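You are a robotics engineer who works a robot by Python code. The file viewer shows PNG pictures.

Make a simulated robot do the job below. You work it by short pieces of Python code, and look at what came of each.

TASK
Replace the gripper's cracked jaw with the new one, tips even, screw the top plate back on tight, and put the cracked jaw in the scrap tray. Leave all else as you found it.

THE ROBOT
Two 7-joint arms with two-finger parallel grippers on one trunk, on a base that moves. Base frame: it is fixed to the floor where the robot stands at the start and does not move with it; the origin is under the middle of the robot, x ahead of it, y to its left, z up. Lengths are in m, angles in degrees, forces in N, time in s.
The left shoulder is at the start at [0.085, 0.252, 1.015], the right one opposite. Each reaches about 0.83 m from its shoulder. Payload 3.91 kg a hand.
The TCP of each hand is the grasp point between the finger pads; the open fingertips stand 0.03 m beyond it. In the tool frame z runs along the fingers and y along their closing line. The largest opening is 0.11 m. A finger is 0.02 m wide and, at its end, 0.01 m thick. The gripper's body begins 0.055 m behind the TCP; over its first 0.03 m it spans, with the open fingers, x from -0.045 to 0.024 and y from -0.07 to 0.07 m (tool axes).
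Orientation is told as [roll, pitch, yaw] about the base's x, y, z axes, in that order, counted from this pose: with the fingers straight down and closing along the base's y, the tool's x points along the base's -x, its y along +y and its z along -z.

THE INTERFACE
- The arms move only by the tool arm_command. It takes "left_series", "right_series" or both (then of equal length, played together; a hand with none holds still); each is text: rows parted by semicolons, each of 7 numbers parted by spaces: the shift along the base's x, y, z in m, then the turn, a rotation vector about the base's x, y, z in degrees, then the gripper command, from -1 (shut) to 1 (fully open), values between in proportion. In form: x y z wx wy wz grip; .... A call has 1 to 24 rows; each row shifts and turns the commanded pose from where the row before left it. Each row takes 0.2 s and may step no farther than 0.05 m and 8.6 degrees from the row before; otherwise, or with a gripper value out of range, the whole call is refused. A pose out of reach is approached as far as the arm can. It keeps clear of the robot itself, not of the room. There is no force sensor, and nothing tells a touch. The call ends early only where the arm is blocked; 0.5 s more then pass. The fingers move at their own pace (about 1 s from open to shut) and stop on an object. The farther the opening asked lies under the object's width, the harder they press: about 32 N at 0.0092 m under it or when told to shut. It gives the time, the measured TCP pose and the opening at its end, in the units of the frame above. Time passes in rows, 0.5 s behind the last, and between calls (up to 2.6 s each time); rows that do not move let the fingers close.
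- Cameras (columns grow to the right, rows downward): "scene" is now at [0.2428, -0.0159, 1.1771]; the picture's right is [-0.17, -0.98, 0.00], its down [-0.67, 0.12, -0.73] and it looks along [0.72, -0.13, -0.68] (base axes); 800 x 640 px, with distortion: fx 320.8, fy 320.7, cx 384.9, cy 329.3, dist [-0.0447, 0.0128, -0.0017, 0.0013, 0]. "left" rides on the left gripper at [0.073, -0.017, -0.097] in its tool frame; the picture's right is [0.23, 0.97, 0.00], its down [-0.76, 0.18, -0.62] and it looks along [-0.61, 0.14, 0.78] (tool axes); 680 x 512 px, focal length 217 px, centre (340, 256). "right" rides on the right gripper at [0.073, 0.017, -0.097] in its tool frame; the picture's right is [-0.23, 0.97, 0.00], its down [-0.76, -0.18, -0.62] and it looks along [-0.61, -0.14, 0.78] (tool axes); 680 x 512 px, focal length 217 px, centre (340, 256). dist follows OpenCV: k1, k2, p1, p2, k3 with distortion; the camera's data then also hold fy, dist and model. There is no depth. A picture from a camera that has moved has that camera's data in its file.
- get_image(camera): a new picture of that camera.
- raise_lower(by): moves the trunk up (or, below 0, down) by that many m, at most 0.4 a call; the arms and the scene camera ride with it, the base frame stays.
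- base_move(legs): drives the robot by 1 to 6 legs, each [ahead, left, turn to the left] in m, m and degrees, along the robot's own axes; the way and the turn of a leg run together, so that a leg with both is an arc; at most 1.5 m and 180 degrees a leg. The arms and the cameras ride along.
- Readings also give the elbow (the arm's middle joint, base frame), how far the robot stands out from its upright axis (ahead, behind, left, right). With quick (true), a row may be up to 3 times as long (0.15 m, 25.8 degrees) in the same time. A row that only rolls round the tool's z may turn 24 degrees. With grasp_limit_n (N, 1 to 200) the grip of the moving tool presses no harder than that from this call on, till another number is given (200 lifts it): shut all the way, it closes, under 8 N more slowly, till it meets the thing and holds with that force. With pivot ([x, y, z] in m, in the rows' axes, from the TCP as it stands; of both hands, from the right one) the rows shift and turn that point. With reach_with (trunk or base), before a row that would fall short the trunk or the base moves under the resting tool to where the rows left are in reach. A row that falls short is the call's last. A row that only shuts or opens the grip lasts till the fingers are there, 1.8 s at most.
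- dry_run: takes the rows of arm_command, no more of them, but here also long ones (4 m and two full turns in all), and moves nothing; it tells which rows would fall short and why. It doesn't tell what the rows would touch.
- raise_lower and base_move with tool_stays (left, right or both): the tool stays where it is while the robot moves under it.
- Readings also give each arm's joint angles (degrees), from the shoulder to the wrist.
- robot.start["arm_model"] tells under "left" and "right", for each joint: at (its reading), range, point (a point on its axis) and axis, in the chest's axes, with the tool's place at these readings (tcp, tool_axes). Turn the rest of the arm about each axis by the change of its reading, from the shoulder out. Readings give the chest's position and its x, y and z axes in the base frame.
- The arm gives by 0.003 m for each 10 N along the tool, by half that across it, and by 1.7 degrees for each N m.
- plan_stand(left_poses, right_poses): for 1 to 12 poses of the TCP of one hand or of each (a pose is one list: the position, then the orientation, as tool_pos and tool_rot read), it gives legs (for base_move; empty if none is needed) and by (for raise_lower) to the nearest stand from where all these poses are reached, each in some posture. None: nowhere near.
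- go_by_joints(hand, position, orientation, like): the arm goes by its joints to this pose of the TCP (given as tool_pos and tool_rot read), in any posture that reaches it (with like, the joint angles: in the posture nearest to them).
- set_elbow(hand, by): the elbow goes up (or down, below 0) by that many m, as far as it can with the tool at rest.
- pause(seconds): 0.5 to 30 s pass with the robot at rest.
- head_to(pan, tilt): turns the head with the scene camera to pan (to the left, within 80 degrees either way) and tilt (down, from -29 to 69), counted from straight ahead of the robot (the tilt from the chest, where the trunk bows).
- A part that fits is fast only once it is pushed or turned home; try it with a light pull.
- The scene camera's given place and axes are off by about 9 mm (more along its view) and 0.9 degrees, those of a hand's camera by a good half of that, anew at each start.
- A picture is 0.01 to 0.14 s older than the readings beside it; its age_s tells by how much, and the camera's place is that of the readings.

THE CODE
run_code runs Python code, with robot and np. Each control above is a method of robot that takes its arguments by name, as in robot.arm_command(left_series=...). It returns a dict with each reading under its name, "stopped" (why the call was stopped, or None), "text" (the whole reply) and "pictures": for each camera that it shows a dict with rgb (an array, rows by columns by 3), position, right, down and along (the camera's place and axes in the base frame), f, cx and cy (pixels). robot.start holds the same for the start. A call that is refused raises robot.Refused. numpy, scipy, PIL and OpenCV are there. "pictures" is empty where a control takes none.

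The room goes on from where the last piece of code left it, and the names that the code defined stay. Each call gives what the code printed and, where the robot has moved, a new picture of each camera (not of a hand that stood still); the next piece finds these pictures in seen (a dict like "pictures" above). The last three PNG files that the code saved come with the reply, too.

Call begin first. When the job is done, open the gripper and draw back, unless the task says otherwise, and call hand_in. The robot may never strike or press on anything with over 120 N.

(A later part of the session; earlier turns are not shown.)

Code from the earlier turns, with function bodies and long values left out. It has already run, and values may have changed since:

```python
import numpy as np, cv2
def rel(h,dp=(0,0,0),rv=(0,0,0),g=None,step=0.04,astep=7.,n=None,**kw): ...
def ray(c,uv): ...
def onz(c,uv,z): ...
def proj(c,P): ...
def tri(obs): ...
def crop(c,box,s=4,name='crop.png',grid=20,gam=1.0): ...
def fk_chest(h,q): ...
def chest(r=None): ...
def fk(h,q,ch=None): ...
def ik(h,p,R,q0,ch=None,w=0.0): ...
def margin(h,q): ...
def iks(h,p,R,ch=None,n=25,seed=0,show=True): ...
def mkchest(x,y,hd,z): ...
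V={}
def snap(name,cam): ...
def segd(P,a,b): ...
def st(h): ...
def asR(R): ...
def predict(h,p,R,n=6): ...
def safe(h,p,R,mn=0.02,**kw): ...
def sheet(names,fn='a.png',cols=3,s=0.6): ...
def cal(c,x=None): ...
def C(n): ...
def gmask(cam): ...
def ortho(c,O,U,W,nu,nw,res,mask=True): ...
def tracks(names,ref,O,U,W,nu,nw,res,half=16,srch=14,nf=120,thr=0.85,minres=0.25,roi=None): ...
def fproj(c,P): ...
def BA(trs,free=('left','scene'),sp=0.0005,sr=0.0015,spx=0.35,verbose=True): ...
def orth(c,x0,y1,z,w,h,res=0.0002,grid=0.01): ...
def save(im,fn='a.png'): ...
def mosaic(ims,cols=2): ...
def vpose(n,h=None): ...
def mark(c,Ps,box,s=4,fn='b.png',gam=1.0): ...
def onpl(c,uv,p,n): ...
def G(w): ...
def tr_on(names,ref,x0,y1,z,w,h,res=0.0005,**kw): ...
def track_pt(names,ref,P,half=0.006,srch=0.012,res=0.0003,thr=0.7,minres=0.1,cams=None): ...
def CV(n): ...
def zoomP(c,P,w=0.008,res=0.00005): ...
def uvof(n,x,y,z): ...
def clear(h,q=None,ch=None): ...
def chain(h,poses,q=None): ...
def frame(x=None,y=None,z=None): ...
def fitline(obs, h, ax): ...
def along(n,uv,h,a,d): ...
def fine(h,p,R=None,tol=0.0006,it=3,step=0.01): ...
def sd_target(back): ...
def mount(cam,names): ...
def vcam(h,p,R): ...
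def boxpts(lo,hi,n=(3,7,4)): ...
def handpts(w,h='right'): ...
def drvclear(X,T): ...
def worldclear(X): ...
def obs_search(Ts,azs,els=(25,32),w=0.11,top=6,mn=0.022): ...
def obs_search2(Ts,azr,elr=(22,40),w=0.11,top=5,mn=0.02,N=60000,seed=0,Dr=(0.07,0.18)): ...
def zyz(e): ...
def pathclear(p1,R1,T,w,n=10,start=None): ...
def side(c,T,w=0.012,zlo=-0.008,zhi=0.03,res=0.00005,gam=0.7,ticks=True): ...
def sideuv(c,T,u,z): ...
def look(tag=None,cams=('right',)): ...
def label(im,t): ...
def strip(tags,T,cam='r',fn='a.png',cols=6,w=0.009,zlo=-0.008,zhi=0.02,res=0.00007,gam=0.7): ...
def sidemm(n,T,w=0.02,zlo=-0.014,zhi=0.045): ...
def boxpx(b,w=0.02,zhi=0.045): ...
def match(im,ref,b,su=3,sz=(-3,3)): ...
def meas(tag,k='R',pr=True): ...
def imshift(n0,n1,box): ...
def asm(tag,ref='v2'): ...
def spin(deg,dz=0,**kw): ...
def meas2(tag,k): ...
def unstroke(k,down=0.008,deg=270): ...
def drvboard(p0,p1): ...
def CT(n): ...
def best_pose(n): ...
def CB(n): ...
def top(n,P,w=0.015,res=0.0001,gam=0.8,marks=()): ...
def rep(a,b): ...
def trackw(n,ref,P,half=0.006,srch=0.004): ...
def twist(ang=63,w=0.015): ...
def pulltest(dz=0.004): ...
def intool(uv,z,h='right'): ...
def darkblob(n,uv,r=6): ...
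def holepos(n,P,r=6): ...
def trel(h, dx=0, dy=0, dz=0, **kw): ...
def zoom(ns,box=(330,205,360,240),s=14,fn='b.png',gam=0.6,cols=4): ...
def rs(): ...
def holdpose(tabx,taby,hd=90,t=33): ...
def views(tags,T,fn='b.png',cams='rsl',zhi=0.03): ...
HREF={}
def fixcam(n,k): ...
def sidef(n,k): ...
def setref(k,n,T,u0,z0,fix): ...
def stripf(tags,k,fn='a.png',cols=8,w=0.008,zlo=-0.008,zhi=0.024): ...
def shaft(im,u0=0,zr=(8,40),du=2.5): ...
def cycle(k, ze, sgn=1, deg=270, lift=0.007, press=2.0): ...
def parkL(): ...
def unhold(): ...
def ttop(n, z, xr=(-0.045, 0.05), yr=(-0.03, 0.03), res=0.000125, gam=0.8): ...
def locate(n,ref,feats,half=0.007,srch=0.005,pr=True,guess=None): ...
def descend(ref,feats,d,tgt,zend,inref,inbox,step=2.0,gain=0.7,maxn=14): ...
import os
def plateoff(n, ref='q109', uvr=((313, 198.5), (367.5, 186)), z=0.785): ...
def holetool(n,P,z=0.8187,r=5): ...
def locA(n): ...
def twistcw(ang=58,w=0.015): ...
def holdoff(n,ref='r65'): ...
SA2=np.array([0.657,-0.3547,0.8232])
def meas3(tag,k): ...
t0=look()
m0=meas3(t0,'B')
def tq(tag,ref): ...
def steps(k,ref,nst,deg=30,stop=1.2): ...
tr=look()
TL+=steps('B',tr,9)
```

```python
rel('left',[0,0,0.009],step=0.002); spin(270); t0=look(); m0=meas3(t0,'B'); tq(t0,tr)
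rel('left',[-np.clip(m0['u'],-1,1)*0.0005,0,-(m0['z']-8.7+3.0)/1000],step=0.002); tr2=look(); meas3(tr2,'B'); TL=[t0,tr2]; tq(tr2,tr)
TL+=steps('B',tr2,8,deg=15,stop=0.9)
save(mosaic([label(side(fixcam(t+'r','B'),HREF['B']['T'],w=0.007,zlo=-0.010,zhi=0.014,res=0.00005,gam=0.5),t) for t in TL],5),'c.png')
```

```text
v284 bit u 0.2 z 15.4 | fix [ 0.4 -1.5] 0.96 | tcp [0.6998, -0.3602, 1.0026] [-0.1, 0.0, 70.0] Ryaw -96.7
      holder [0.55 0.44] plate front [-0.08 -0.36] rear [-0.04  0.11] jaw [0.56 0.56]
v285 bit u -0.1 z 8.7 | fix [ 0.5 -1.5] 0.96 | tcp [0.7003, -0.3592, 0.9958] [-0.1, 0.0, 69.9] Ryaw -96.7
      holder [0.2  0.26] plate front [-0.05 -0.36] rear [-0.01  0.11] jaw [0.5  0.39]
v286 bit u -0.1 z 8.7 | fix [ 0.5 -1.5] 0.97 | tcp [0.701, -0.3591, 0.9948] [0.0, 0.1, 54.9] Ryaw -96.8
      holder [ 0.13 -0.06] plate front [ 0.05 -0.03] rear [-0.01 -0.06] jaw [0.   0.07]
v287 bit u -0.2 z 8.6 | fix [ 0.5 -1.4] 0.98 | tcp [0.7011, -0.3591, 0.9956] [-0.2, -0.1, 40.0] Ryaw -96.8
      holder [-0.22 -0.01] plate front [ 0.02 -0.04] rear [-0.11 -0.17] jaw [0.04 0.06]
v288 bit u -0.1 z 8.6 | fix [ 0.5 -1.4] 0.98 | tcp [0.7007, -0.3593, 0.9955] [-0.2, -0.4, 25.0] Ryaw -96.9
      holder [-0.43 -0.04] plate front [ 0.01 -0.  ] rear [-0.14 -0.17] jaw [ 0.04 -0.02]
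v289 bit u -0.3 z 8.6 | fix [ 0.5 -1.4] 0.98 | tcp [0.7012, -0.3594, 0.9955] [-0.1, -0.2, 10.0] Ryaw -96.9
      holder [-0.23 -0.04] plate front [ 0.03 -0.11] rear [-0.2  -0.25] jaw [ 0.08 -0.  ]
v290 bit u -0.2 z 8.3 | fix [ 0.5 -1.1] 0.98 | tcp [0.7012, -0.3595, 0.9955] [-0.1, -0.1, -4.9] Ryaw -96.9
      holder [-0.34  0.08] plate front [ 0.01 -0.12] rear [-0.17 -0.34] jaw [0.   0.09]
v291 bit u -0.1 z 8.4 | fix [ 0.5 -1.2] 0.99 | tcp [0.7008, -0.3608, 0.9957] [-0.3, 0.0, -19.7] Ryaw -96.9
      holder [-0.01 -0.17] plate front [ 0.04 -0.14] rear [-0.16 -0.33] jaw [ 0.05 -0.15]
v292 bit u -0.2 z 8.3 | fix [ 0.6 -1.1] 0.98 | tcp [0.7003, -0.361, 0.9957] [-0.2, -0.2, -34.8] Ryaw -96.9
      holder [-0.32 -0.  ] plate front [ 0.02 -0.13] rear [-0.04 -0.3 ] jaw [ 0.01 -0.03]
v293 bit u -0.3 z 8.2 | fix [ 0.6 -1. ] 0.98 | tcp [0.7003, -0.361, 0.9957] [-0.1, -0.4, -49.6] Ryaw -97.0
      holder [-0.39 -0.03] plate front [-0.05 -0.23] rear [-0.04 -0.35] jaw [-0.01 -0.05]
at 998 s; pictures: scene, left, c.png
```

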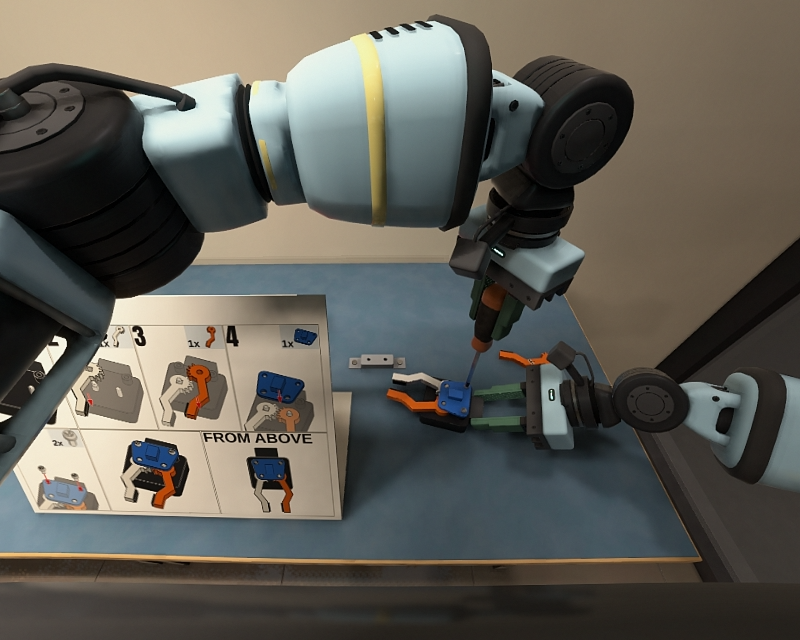

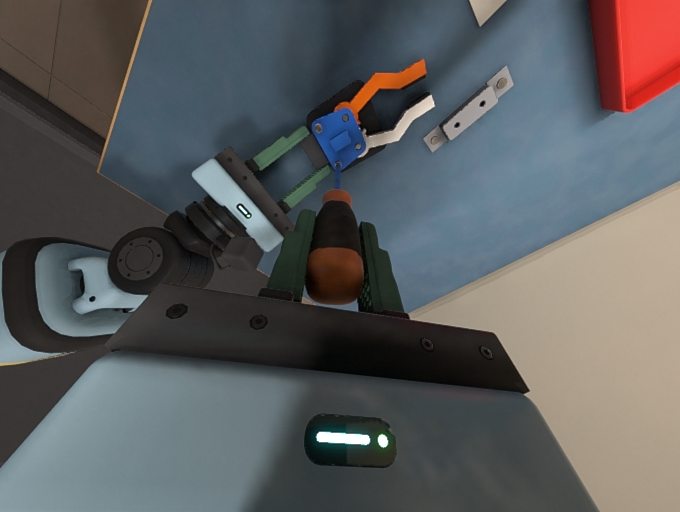

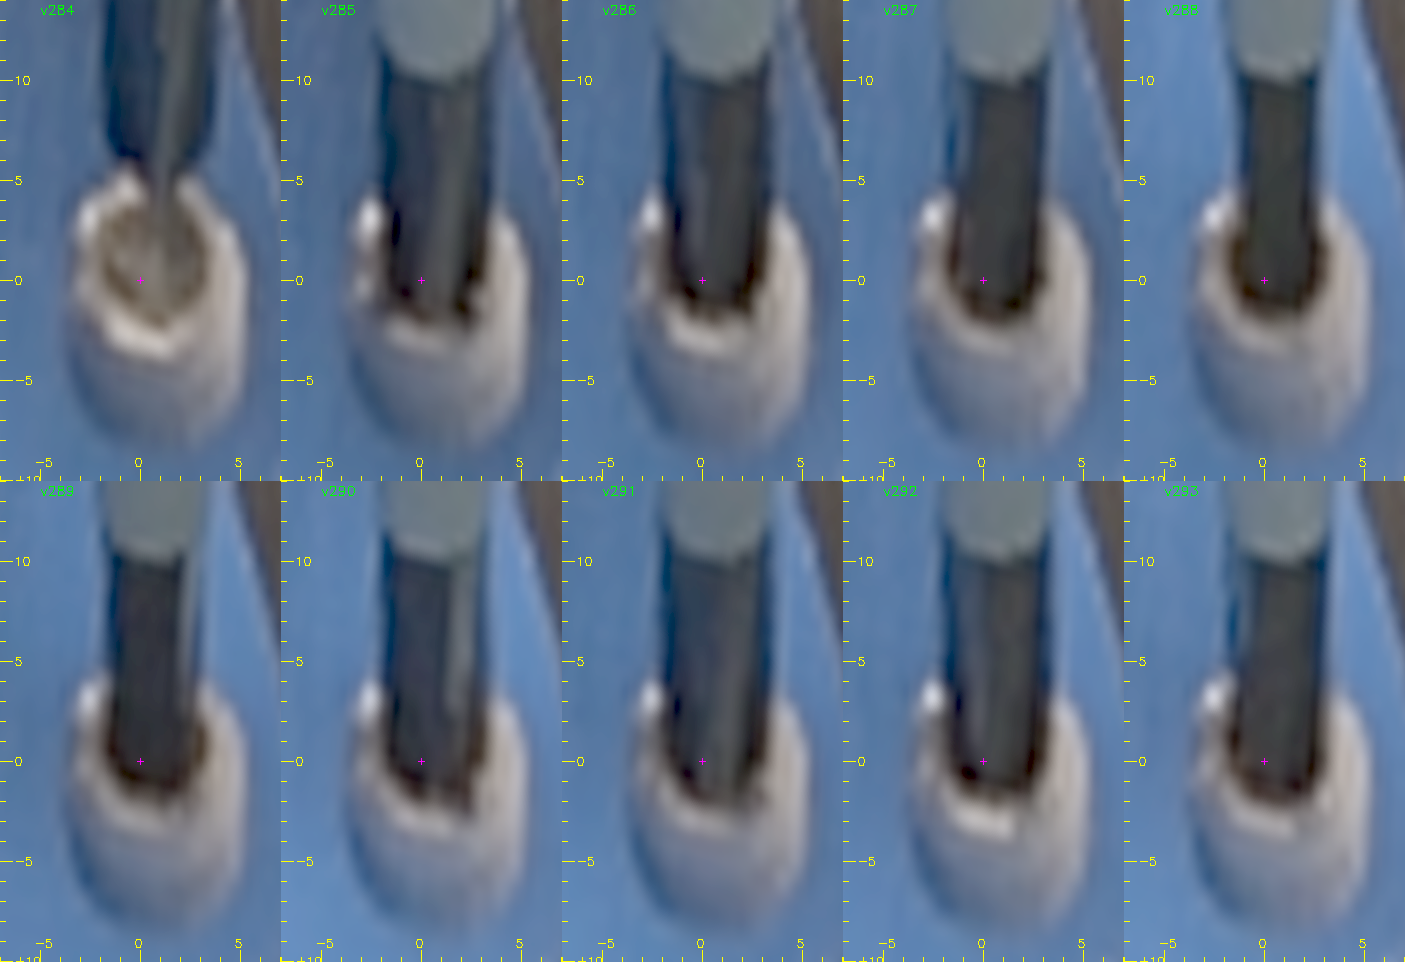

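```python
def sshift(t0,t1,k,box):
    a=sidef(t0+'r',k).mean(2); b=sidef(t1+'r',k).mean(2); sy,sx=boxpx(box)
    W=np.array([[1,0,sx.start],[0,1,sy.start]],np.float32)
    try: cc,W=cv2.findTransformECC(a[sy,sx].astype(np.float32),b.astype(np.float32),W,cv2.MOTION_TRANSLATION,(3,200,1e-7),None,5)
    except cv2.error: return None
    return np.array([(W[0,2]-sx.start)/10,-(W[1,2]-sy.start)/10]).round(2)
for a,b in [('v268','v271'),('v271','v274'),('v274','v285'),('v275','v287'),('v276','v289'),('v277','v291'),('v278','v293'),('v266','v269'),('v269','v272'),('v272','v283'),('v274','v277'),('v277','v280'),('v280','v283'),('v285','v291'),('v286','v292'),('v287','v293')]:
    print(a,b,'collar',sshift(a,b,'B',(-1.5,3,7,14)),'head',sshift(a,b,'B',(-5,6.5,-10,-2)),'plate edge',sshift(a,b,'B',(3,11,-13.5,-4)),'base',imshift(a+'r',b+'r',(378,185,398,208)),imshift(a+'r',b+'r',(284,205,312,222)))
for t in ['v%d'%i for i in range(274,294)]:
    c=C(t+'l') if t+'l' in V else None
    rd=V[t+'r']['rd']; print(t,rd['left_tool_rot'][2],rd['right_tool_rot'],rd['right_tool_pos'],rd['left_opening'],rd['right_opening'])
```

```text
v268 v271 collar [ 0.04 -0.57] head [ 0.05 -0.49] plate edge [ 0.02 -0.12] base [0.02 0.07] [-0.08 -0.13]
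v271 v274 collar [ 0.11 -0.65] head [ 0.1  -0.38] plate edge [ 0.16 -0.05] base [0.05 0.04] [-0.02 -0.22]
v274 v285 collar [-0.01 -0.52] head [0.04 0.1 ] plate edge [ 0.   -0.24] base [0.   0.11] [-0.05 -0.07]
v275 v287 collar [-0.01 -0.47] head [-0.08  0.03] plate edge [-0.05 -0.22] base [0.02 0.04] [-0.01 -0.15]
v276 v289 collar [ 0.01 -0.45] head [-0.03 -0.22] plate edge [-0.02 -0.12] base [0.01 0.06] [-0.06 -0.26]
v277 v291 collar [ 0.08 -0.35] head [-0.01 -0.46] plate edge [-0.05 -0.01] base [-0.03  0.05] [-0.1  -0.17]
v278 v293 collar [-0.02 -0.34] head [-0.05 -0.03] plate edge [-0.03  0.13] base [-0.07 -0.05] [-0.1  -0.26]
v266 v269 collar [ 0.03 -0.7 ] head [ 0.04 -0.63] plate edge [ 0.02 -0.07] base [ 0.05 -0.05] [-0.11 -0.21]
v269 v272 collar [ 0.01 -0.55] head [ 0.03 -0.39] plate edge [0.15 0.02] base [0.03 0.17] [-0.11 -0.24]
v272 v283 collar [ 0.01 -0.66] head [ 0.03 -0.39] plate edge [-0.04 -0.22] base [0.04 0.02] [ 0.13 -0.02]
v274 v277 collar [-0.12 -0.17] head [0.03 0.9 ] plate edge [-0.04  0.44] base [0.12 0.17] [ 0.21 -0.03]
v277 v280 collar [ 0.06 -0.25] head [-0.06 -0.37] plate edge [ 0.08 -0.53] base [-0.11  0.16] [-0.02  0.03]
v280 v283 collar [-0.03 -0.14] head [0.02 0.02] plate edge [-0.04  0.39] base [ 0.18 -0.03] [ 0.17 -0.05]
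v285 v291 collar [-0.06 -0.03] head [0.06 0.  ] plate edge [-0.04  0.76] base [0.1  0.07] [ 0.06 -0.12]
v286 v292 collar [-0.07 -0.03] head [ 0.01 -0.06] plate edge [-0.05  0.49] base [0.01 0.1 ] [ 0.14 -0.12]
v287 v293 collar [-0.   -0.02] head [ 0.01 -0.02] plate edge [-0.01  0.55] base [-0.04  0.01] [-0.12 -0.18]
v274 70.1 [0.2, 56.6, -96.7] [0.6726, -0.402, 0.8101] 0.0289 0.0394
v275 39.9 [0.2, 56.6, -96.7] [0.6726, -0.402, 0.8101] 0.0289 0.0394
v276 10.1 [0.2, 56.6, -96.7] [0.6726, -0.402, 0.8101] 0.0289 0.0394
v277 -20.3 [0.2, 56.6, -96.7] [0.6725, -0.402, 0.8102] 0.0289 0.0394
v278 -49.8 [0.2, 56.6, -96.7] [0.6725, -0.402, 0.8101] 0.0289 0.0394
v279 -79.9 [0.2, 56.6, -96.7] [0.6725, -0.402, 0.8102] 0.0289 0.0394
v280 -110.2 [0.2, 56.6, -96.7] [0.6725, -0.402, 0.8102] 0.0289 0.0394
v281 -140.1 [0.2, 56.6, -96.7] [0.6725, -0.402, 0.8102] 0.0289 0.0394
v282 -170.4 [0.2, 56.6, -96.7] [0.6726, -0.402, 0.8102] 0.0289 0.0394
v283 160.1 [0.1, 56.6, -96.8] [0.6725, -0.402, 0.8102] 0.0289 0.0394
v284 70.0 [0.0, 56.6, -96.7] [0.6726, -0.4017, 0.8101] 0.0289 0.0394
v285 69.9 [0.0, 56.5, -96.7] [0.6726, -0.4017, 0.8101] 0.0289 0.0394
v286 54.9 [0.0, 56.5, -96.8] [0.6726, -0.4017, 0.8101] 0.0289 0.0394
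v287 40.0 [0.0, 56.5, -96.8] [0.6725, -0.4017, 0.8101] 0.0289 0.0394
v288 25.0 [0.0, 56.6, -96.9] [0.6725, -0.4017, 0.8101] 0.0289 0.0394
v289 10.0 [0.0, 56.6, -96.9] [0.6725, -0.4017, 0.8101] 0.0289 0.0394
v290 -4.9 [0.0, 56.7, -96.9] [0.6725, -0.4017, 0.8101] 0.0289 0.0394
v291 -19.7 [-0.1, 56.6, -96.9] [0.6725, -0.4017, 0.8102] 0.0289 0.0394
v292 -34.8 [0.0, 56.7, -96.9] [0.6725, -0.4017, 0.8101] 0.0289 0.0394
v293 -49.6 [0.0, 56.7, -97.0] [0.6725, -0.4018, 0.8101] 0.0289 0.0394
at 998 s; pictures: none, as the robot has not moved
```

```python
for a,b in [('v58','v59'),('v59','v60'),('v60','v61'),('v61','v62'),('v62','v65'),('v65','v68'),('v60','v64'),('v62','v64'),('v65','v67')]:
    print(a,b,'collar',sshift(a,b,'B',(-2,2.5,9,16)),'plate edge',sshift(a,b,'B',(3,11,-13,-3)), 'holder',imshift(a+'r',b+'r',(375,30,440,100)))
save(mosaic([label(side(fixcam(t+'r','B'),HREF['B']['T'],w=0.011,zlo=-0.022,zhi=0.016,res=0.00005,gam=0.5),t) for t in ['v60','v280','v61','v291']],4),'c.png')
for t in ['v57','v58','v59','v60','v61','v62']:
    rd=V[t+'r']['rd']; print(t,rd['left_tool_rot'][2],rd['right_tool_rot'],rd['right_tool_pos'],rd['left_joint angles'])
```

```text
v58 v59 collar [-0.04 -0.81] plate edge [ 0.06 -0.02] holder [ 0.64 -0.66]
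v59 v60 collar [-0.67 -0.  ] plate edge [-0.05 -0.16] holder [ 0.45 -0.17]
v60 v61 collar [0.01 0.28] plate edge [-0.01  0.34] holder [-0.14  0.02]
v61 v62 collar [0.14 0.17] plate edge [ 0.06 -0.14] holder [-0.05 -0.09]
v62 v65 collar [-0.03  0.64] plate edge [-0.04  0.15] holder [-0.48 -0.37]
v65 v68 collar [-0.04  0.61] plate edge [-0.03  0.12] holder [1.   0.19]
v60 v64 collar [0.01 0.54] plate edge [-0.01  0.46] holder [-0.2  -0.02]
v62 v64 collar [-0.13  0.07] plate edge [-0.04  0.19] holder [0.01 0.01]
v65 v67 collar [-0.15  0.69] plate edge [-0.04  0.17] holder [0.71 0.3 ]
v57 160.3 [-0.3, 57.1, -90.1] [0.6797, -0.4048, 0.8102] [131.7, -7.8, -86.6, 72.0, 100.1, -95.3, -127.4]
v58 160.4 [-0.1, 56.9, -90.2] [0.68, -0.4047, 0.8102] [133.1, -7.5, -87.5, 72.3, 101.6, -94.3, -127.5]
v59 -154.9 [0.0, 56.8, -89.9] [0.68, -0.4047, 0.8102] [134.3, -7.4, -89.2, 72.5, 103.3, -92.9, -82.9]
v60 -109.8 [-0.1, 56.8, -89.9] [0.6797, -0.4045, 0.8102] [136.3, -7.5, -92.9, 72.7, 106.4, -90.0, -38.2]
v61 -19.6 [-0.1, 56.8, -89.9] [0.6797, -0.4046, 0.8102] [141.5, -8.1, -99.6, 72.5, 113.7, -84.9, 49.8]
v62 70.2 [-0.1, 56.8, -90.0] [0.6797, -0.4046, 0.8102] [148.0, -9.6, -107.6, 72.2, 123.3, -79.3, 136.0]
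at 998 s; pictures: c.png
```

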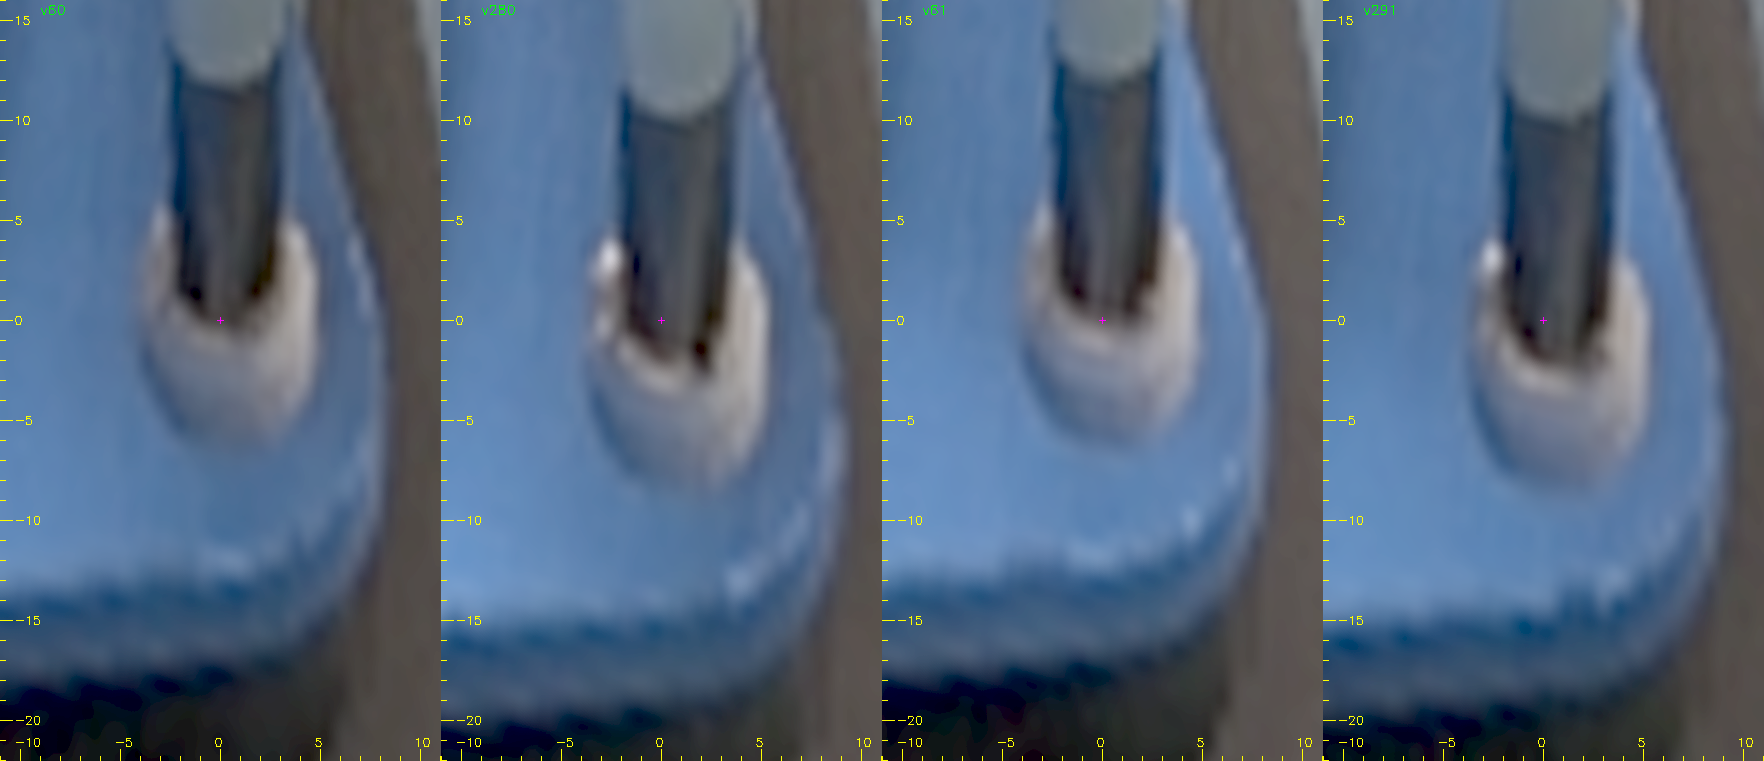

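```python
def steps2(k,ref,cmd,nst,deg=15,maxlag=1.1):
    out=[]; ry0=V[ref+'r']['rd']['right_tool_rot'][2]
    for i in range(nst):
        spin(-deg); cmd-=deg; t=look(); out.append(t); rd=V[t+'r']['rd']
        lag=(rd['left_tool_rot'][2]-cmd+180)%360-180; r=HREF[k]; cs=sshift(ref,t,k,r.get('cbox',(-1.5,3,7,14)))
        h=imshift(ref+'r',t+'r',(348,32,416,102)); b=imshift(ref+'r',t+'r',(283,76,320,135))
        print(t,'cmd',cmd,'lag %.1f'%lag,'Ryaw %.1f'%(rd['right_tool_rot'][2]-ry0),rd['right_tool_pos'],'collar',cs,'holder',h,'jaw',b,rd['left_tool_pos'],rd['left_tool_rot'][:2])
        if lag>maxlag or h is None or b is None or np.abs(h).max()>2.2 or np.abs(b).max()>2 or cs is None or cs[1]>0.5: print('resistance'); break
    return out,cmd
T2,cmd=steps2('B',tr2,-50,6)
save(mosaic([label(side(fixcam(t+'r','B'),HREF['B']['T'],w=0.007,zlo=-0.010,zhi=0.014,res=0.00005,gam=0.5),t) for t in T2],len(T2)),'c.png')
```

```text
v294 cmd -65 lag 0.3 Ryaw -0.4 [0.6725, -0.402, 0.8101] collar [ 0.05 -0.06] holder [-0.73 -0.23] jaw [ 0.06 -0.22] [0.6986, -0.3615, 0.9957] [0.0, -0.2]
v295 cmd -80 lag 0.3 Ryaw -0.4 [0.6724, -0.402, 0.8101] collar [-0.21 -0.04] holder [-0.49 -0.09] jaw [ 0.14 -0.23] [0.6989, -0.3612, 0.9956] [0.0, -0.1]
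v296 cmd -95 lag 0.4 Ryaw -0.5 [0.6728, -0.4019, 0.8101] collar [-0.1  -0.07] holder [-1.1   0.17] jaw [ 0.15 -0.01] [0.6989, -0.3613, 0.9957] [0.2, 0.1]
v297 cmd -110 lag 0.4 Ryaw -0.5 [0.6728, -0.4019, 0.8101] collar [-0.17 -0.13] holder [-1.13  0.04] jaw [ 0.19 -0.15] [0.6986, -0.3614, 0.9957] [0.3, 0.0]
v298 cmd -125 lag 0.5 Ryaw -0.3 [0.6727, -0.4019, 0.8101] collar [-0.22 -0.11] holder [-1.16 -0.03] jaw [ 0.22 -0.22] [0.6988, -0.3612, 0.9956] [0.3, 0.0]
v299 cmd -140 lag 0.8 Ryaw -0.3 [0.6727, -0.4019, 0.81] collar [ 0.2  -0.09] holder [-1.    0.12] jaw [ 0.14 -0.17] [0.699, -0.3611, 0.9956] [0.3, 0.0]
at 1003 s; pictures: scene, left, c.png
```

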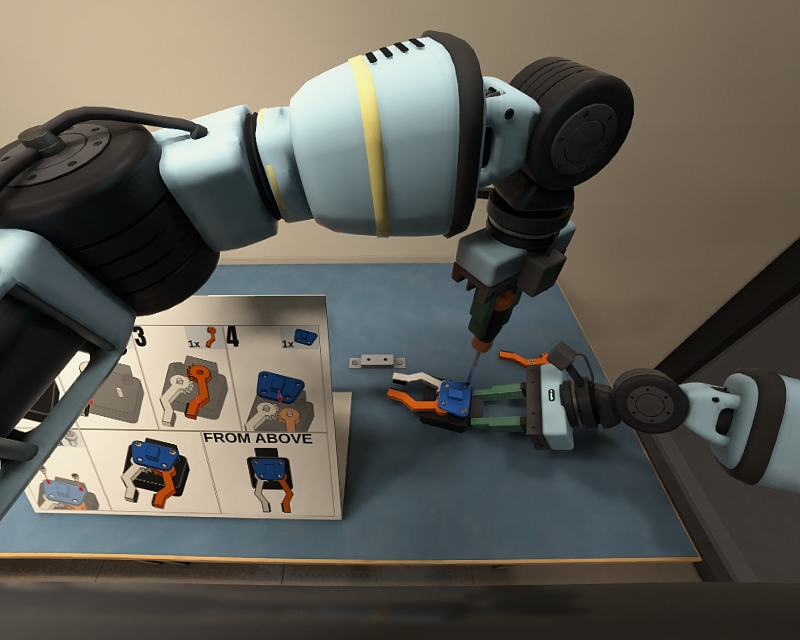

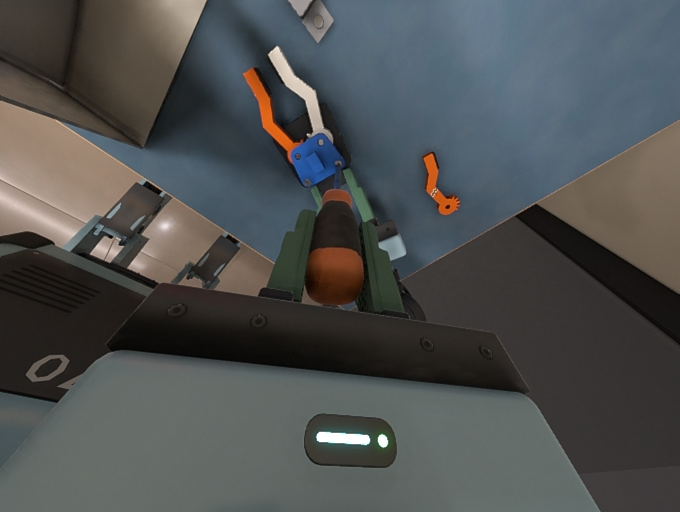

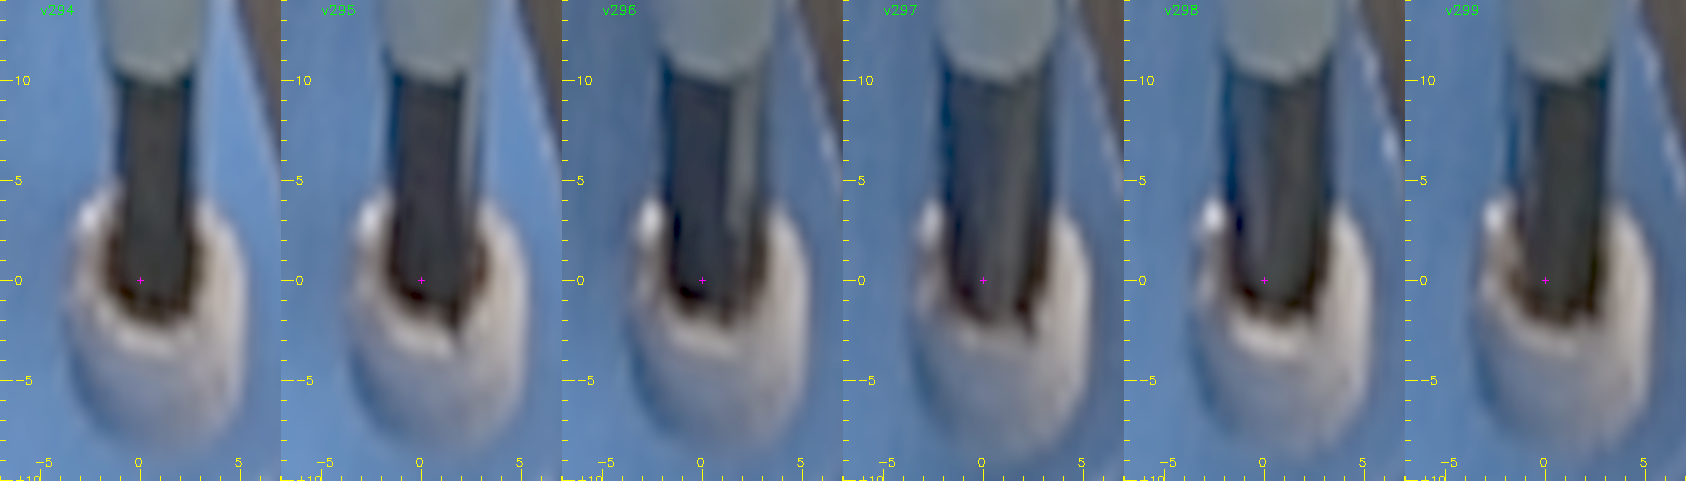

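```python
def rep1(tag,ref,k='B'):
    rd=V[tag+'r']['rd']; m=meas3(tag,k); print('     raw z %.1f'%(m['z']+m['fix'][1]),'holder',imshift(ref+'r',tag+'r',(348,32,416,102)),rd['right_tool_rot']); return m
rel('left',[0,0,0.009],step=0.002); ta=look(cams=('right','left')); m=rep1(ta,tr2); TL=[ta]
res=[]
for da in (45,45):
    spin(da); t=look(); m=rep1(t,tr2)
    dz=(m['z']+m['fix'][1]-7.2+1.8)/1000
    rel('left',[0,0,-dz],step=0.002); t=look(); m=rep1(t,tr2); TL.append(t)
    rel('left',[0,0,dz],step=0.002); t=look(); TL.append(t)
save(mosaic([label(side(fixcam(t+'r','B'),HREF['B']['T'],w=0.007,zlo=-0.010,zhi=0.014,res=0.00005,gam=0.7),t) for t in ['v284']+TL],6),'c.png')
```

```text
v300 bit u -0.1 z 8.1 | fix [ 0.5 -0.8] 0.99 | tcp [0.6999, -0.3602, 0.9988] [0.3, 0.0, -139.5] Ryaw -96.7
     raw z 7.3 holder [0.06 5.29] [0.8, 57.1, -96.7]
v301 bit u -0.6 z 14.0 | fix [ 0.6 -0.9] 0.97 | tcp [0.699, -0.3606, 1.0012] [-0.1, 0.0, -95.1] Ryaw -96.6
     raw z 13.1 holder [-0.56  0.34] [0.1, 56.7, -96.6]
v302 bit u -0.4 z 9.1 | fix [ 0.6 -1. ] 0.97 | tcp [0.6995, -0.3599, 0.9958] [0.1, -0.3, -95.2] Ryaw -96.7
     raw z 8.1 holder [-0.43  0.01] [0.0, 56.6, -96.7]
v304 bit u -1.1 z 14.1 | fix [ 0.6 -1. ] 0.98 | tcp [0.7004, -0.3587, 1.0011] [-0.1, 0.0, -50.2] Ryaw -96.9
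     raw z 13.1 holder [-1.32  0.49] [0.0, 56.6, -96.9]
v305 bit u -0.3 z 9.0 | fix [ 0.6 -1.1] 0.98 | tcp [0.7007, -0.3608, 0.9965] [0.1, -0.2, -50.4] Ryaw -96.9
     raw z 7.9 holder [-0.23  0.07] [0.1, 56.6, -96.9]
at 1012 s; pictures: scene, left, c.png
```

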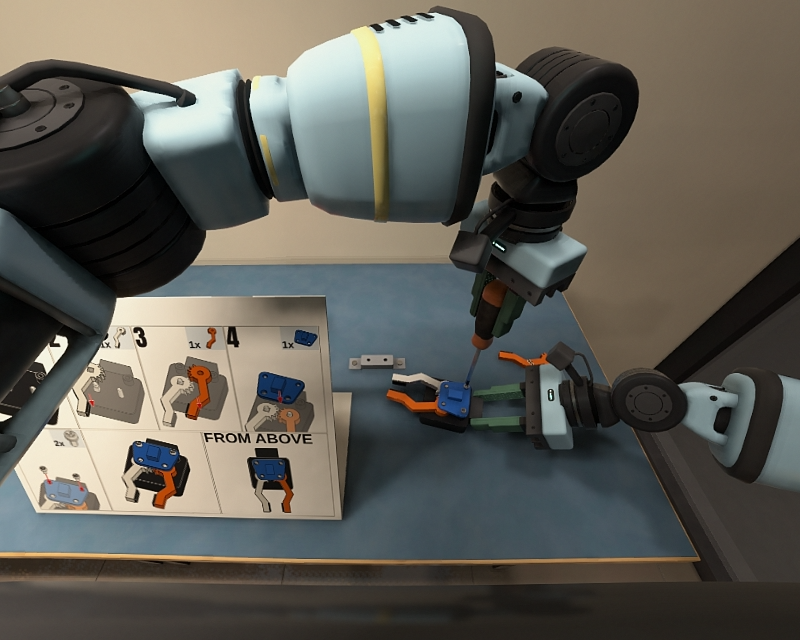

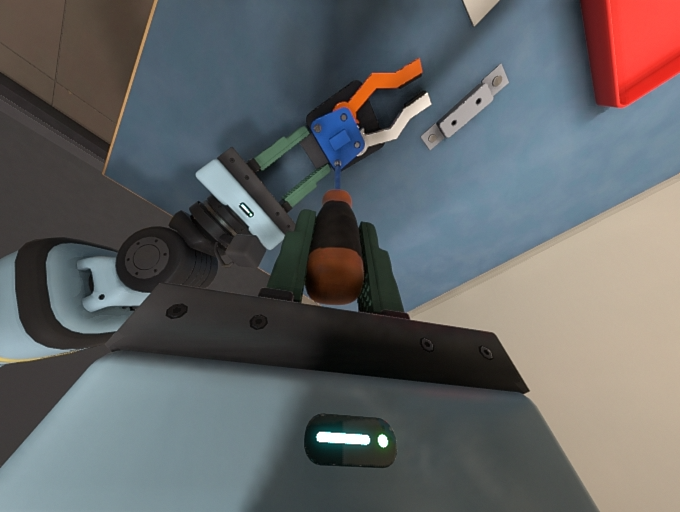

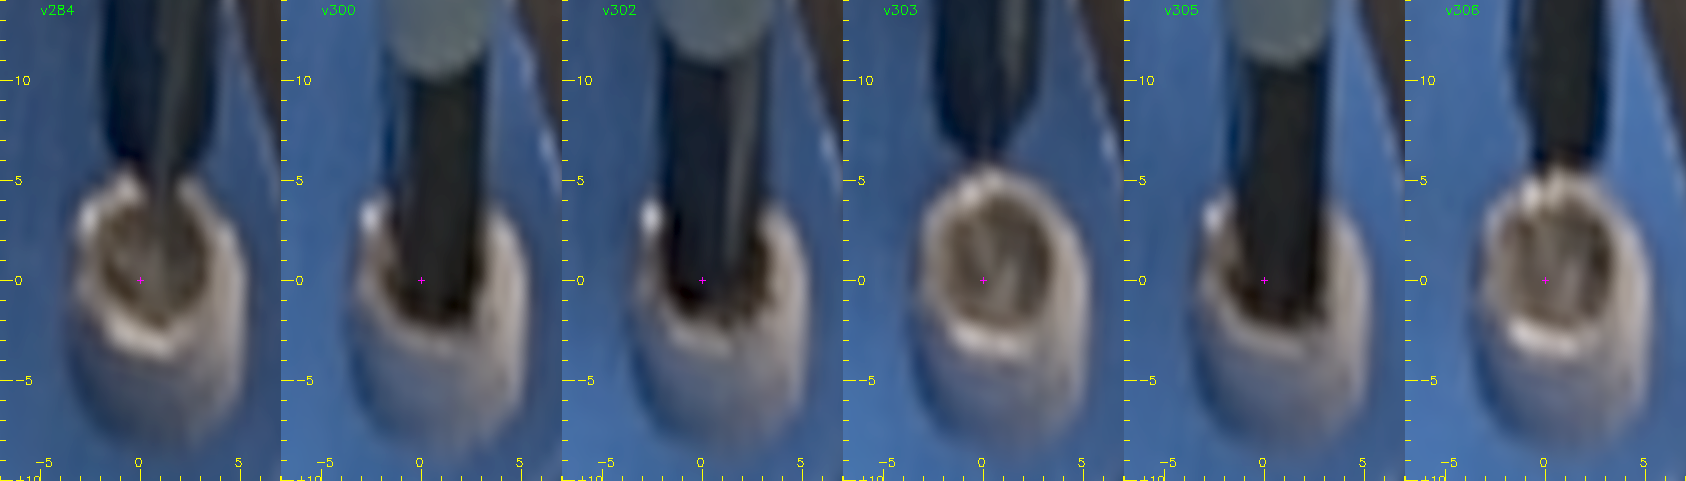

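```python
spin(120); t0=look(); m0=rep1(t0,tr2)
rel('left',[-np.clip(m0['u']+0.1,-1,1)*0.0006,0,-(m0['z']+m0['fix'][1]-7.2+3.0)/1000],step=0.002); tr3=look(); m=rep1(tr3,tr2)
def steps3(k,ref,cmd,nst,deg=15,maxlag=0.75,zref=None):
    out=[]; ry0=V[ref+'r']['rd']['right_tool_rot'][2]
    for i in range(nst):
        spin(-deg); cmd-=deg; t=look(); out.append(t); rd=V[t+'r']['rd']
        lag=(rd['left_tool_rot'][2]-cmd+180)%360-180; r=HREF[k]; cs=sshift(zref or ref,t,k,r.get('cbox',(-1.5,3,7,14)))
        h=imshift(ref+'r',t+'r',(348,32,416,102)); b=imshift(ref+'r',t+'r',(283,76,320,135))
        print(t,'cmd',cmd,'lag %.1f'%lag,'Ryaw %.1f'%(rd['right_tool_rot'][2]-ry0),'collar',cs,'holder',h,'jaw',b,rd['left_tool_pos'],rd['left_tool_rot'][:2])
        if lag>maxlag or h is None or b is None or np.abs(h).max()>2.2 or np.abs(b).max()>2: print('resistance'); break
    return out,cmd
T3,cmd=steps3('B',tr3,70,12,zref=tr2)
save(mosaic([label(side(fixcam(t+'r','B'),HREF['B']['T'],w=0.007,zlo=-0.010,zhi=0.014,res=0.00006,gam=0.5),t) for t in [tr3]+T3],7),'c.png')
```

```text
v307 bit u -0.0 z 15.8 | fix [ 0.6 -1.1] 0.97 | tcp [0.7004, -0.3601, 1.0037] [-0.1, 0.0, 69.9] Ryaw -96.8
     raw z 14.7 holder [ 0.06 -0.02] [0.0, 56.6, -96.8]
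v308 bit u -0.2 z 9.2 | fix [ 0.6 -1. ] 0.97 | tcp [0.7006, -0.3599, 0.9952] [0.0, 0.1, 69.7] Ryaw -96.6
     raw z 8.2 holder [0.22 0.02] [0.2, 56.7, -96.6]
v309 cmd 55 lag 0.0 Ryaw 0.1 collar [-0.14  0.69] holder [-0.4   0.14] jaw [0.04 0.17] [0.6985, -0.3605, 0.9963] [-0.2, -0.2]
v310 cmd 40 lag 0.4 Ryaw -0.5 collar [ 0.17 -0.07] holder [-0.79 -0.1 ] jaw [0.01 0.05] [0.7006, -0.3589, 0.9949] [-0.2, -0.1]
v311 cmd 25 lag 1.4 Ryaw -0.9 collar [ 0.05 -0.  ] holder [-1.46  0.05] jaw [-0.02  0.16] [0.7004, -0.3587, 0.9949] [-0.3, -0.1]
resistance
at 1019 s; pictures: scene, left, c.png
```

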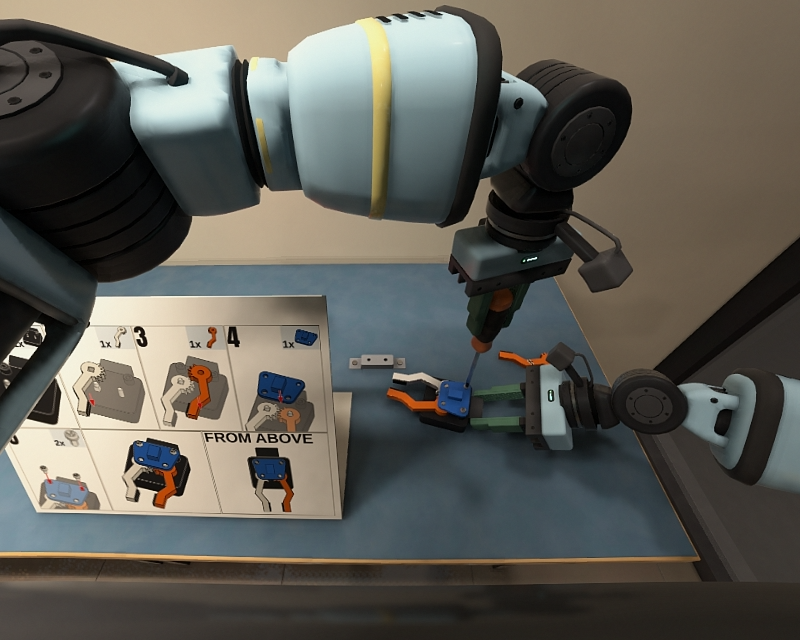

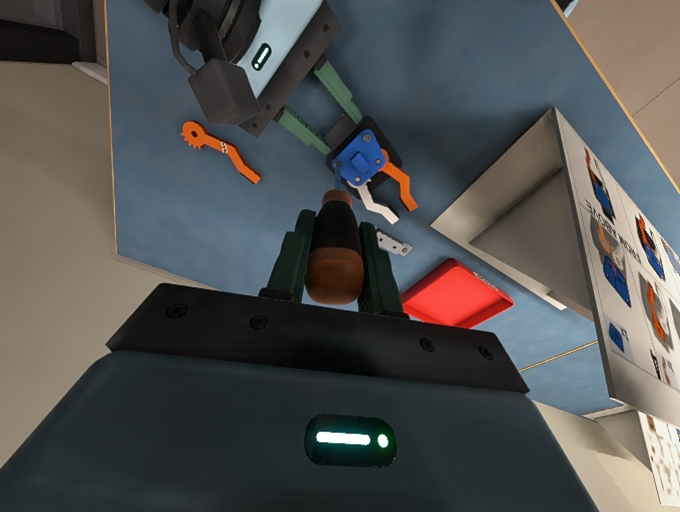

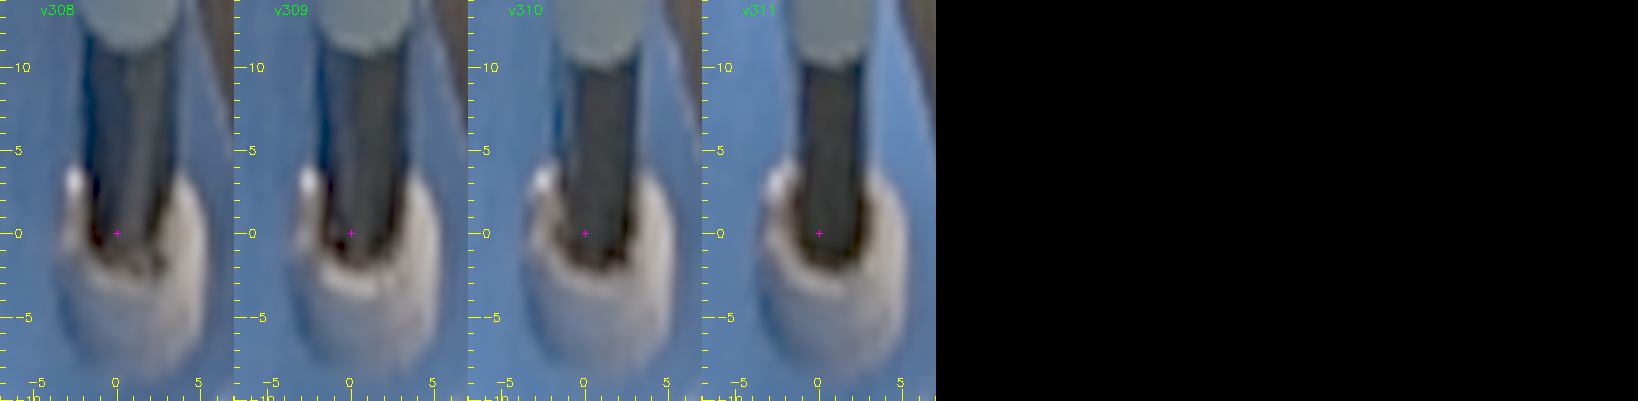

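```python
def ease(cmd,ref,k):
    for i in range(5):
        spin(2); cmd+=2; t=look(); rd=V[t+'r']['rd']; lag=(rd['left_tool_rot'][2]-cmd+180)%360-180
        print(t,cmd,'lag %.1f'%lag,rd['right_tool_rot'],imshift(ref+'r',t+'r',(348,32,416,102)))
        if lag<0.25: break
    for dz in (0.004,0.002,0.003):
        rel('left',[0,0,dz],step=0.002); t=look(); m=rep1(t,ref,k); h=imshift(ref+'r',t+'r',(348,32,416,102))
        if abs(h[1])>1.5: print('sticks'); return False,cmd,t
    return True,cmd,t
ok,cmd,t=ease(cmd,tr3,'B')
```

```text
v312 27 lag 0.3 [0.0, 56.7, -97.1] [-1.18 -0.14]
v313 29 lag -0.4 [0.1, 56.8, -96.8] [-0.85 -0.12]
v314 bit u -0.1 z 8.2 | fix [ 0.6 -1. ] 0.99 | tcp [0.6986, -0.3603, 0.9954] [-0.4, -0.2, 28.7] Ryaw -96.8
     raw z 7.2 holder [-0.76 -0.19] [0.1, 56.8, -96.8]
v315 bit u -0.2 z 9.7 | fix [ 0.6 -1. ] 0.99 | tcp [0.7002, -0.3597, 0.9971] [-0.4, -0.1, 28.7] Ryaw -96.7
     raw z 8.7 holder [-0.67 -0.02] [0.0, 56.6, -96.7]
v316 bit u 0.2 z 13.1 | fix [ 0.5 -1. ] 0.99 | tcp [0.6999, -0.3603, 1.0016] [-0.4, -0.1, 28.7] Ryaw -96.7
     raw z 12.1 holder [-0.34 -0.  ] [0.0, 56.7, -96.7]
at 1022 s; pictures: scene, left
```

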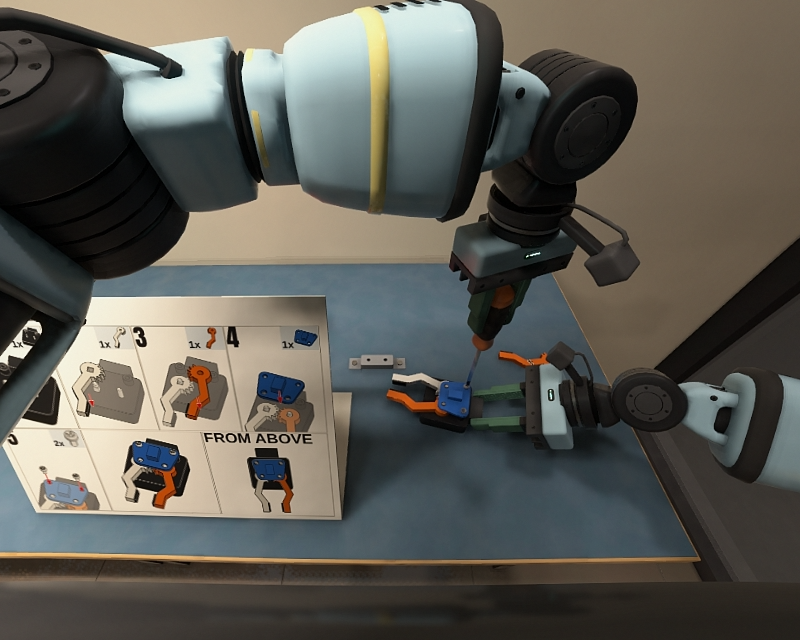

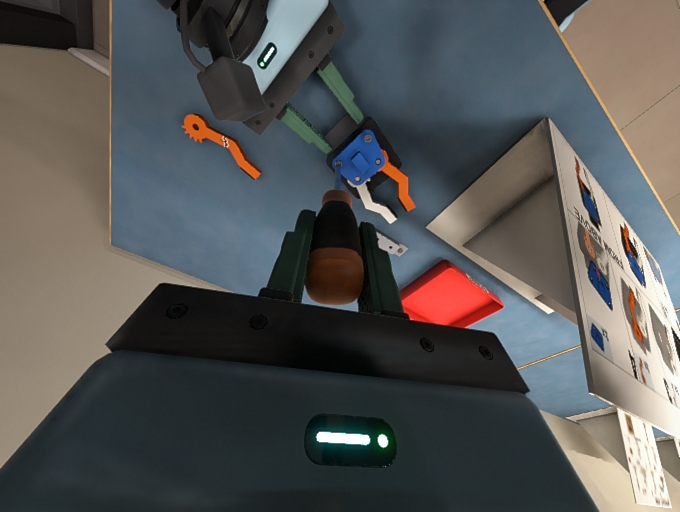

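```python
rel('left',[0,0,0.018],step=0.005); spin(41.3)
assert safe('left',[0.657,-0.3545,1.02],[0,0,70],step=0.015); rel('left',n=1)
assert safe('left',[0.657,-0.3545,1.009],[0,0,70],step=0.005); st('left')
t=look(cams=('right','scene','left')); views([t],SA2)
save(label(side(C(t+'r'),SA2,w=0.02,zlo=-0.014,zhi=0.045,res=0.0001),t),'c.png')
```

```text
left [0.6579, -0.3553, 1.0076] [0.0, 0.1, 70.0] 0.0289 q [143.4, -4.8, -97.3, 83.8, 114.0, -83.8, 147.3] elb [0.5626, -0.0614, 1.2185] {'up': 0.122, 'fore': 0.102, 'wr': 0.143, 'body': 0.118, 'fing': 0.137, 'cam': 0.231, 'tab': 0.294}
at 1027 s; pictures: scene, left, b.png, c.png
```

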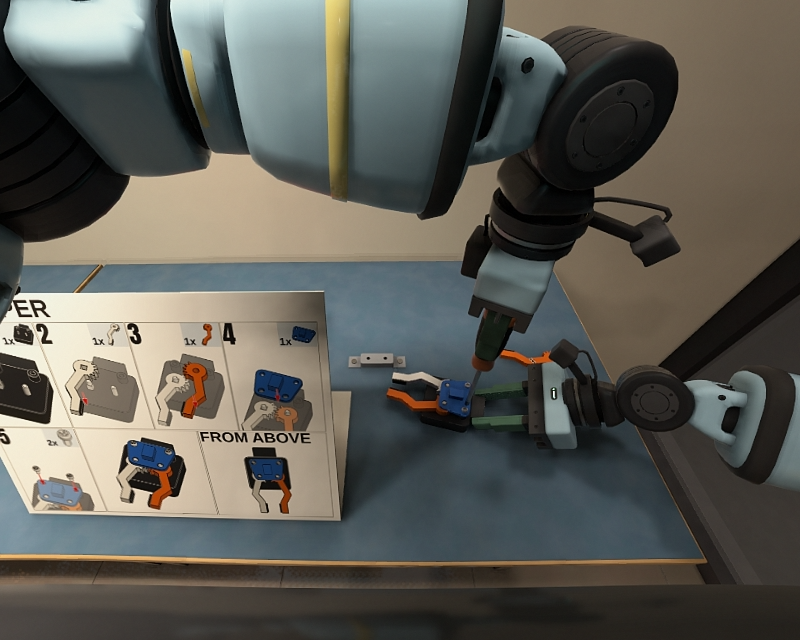

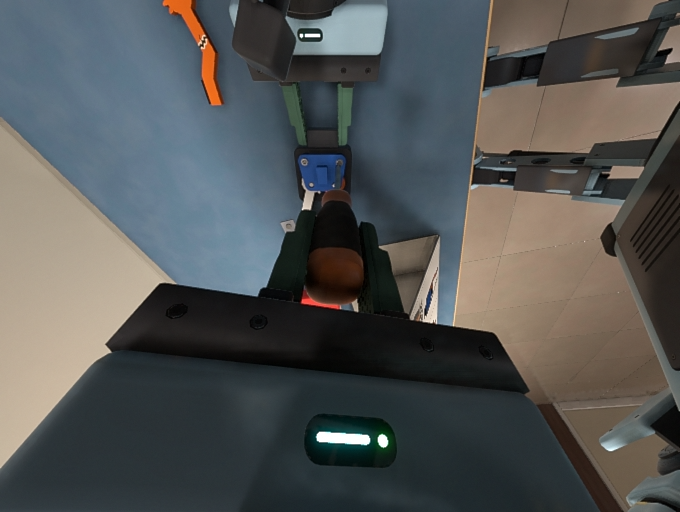

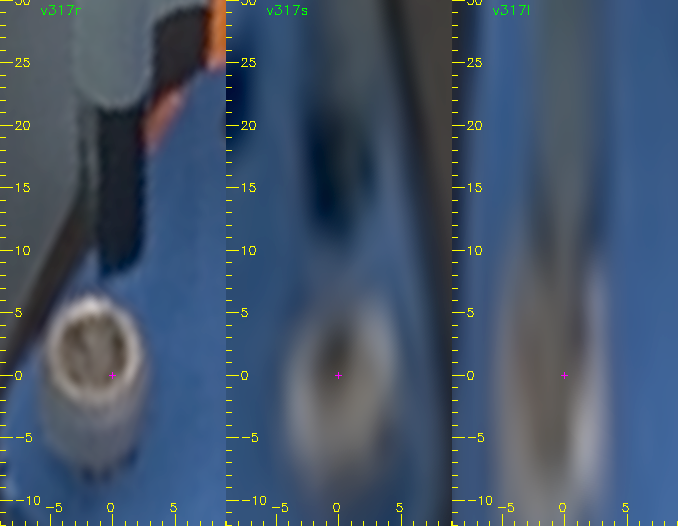

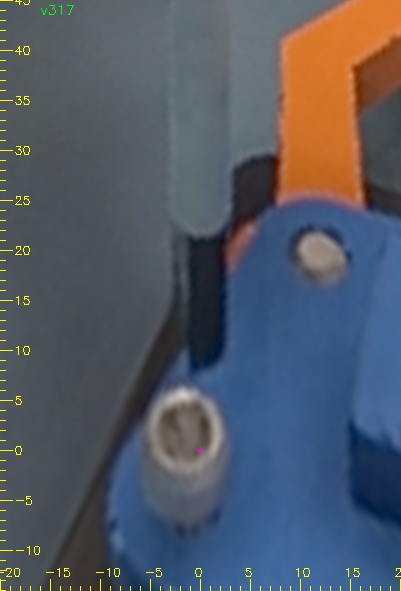

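```python
setref('A',t+'r',SA2,-1.5,0.0,(8,16.5,15,24)); HREF['A'].update(lo=5,hi=24,cbox=(-3.5,1,7,14)); m=meas3(t,'A'); TL=[t]
rel('left',[-0.0014,-0.0003,-0.0045],step=0.002); t0=look(cams=('right','scene')); m=meas3(t0,'A'); TL.append(t0)
views([t0],SA2,cams='rs')
```

```text
v317 bit u 1.6 z 21.4 | fix [0. 0.] 1.0 | tcp [0.6579, -0.3553, 1.0076] [0.0, 0.1, 70.0] Ryaw -96.7
v318 bit u 0.4 z 19.0 | fix [0. 0.] 0.99 | tcp [0.6573, -0.354, 1.0043] [-0.1, 0.0, 70.0] Ryaw -96.7
at 1028 s; pictures: scene, left, b.png
```

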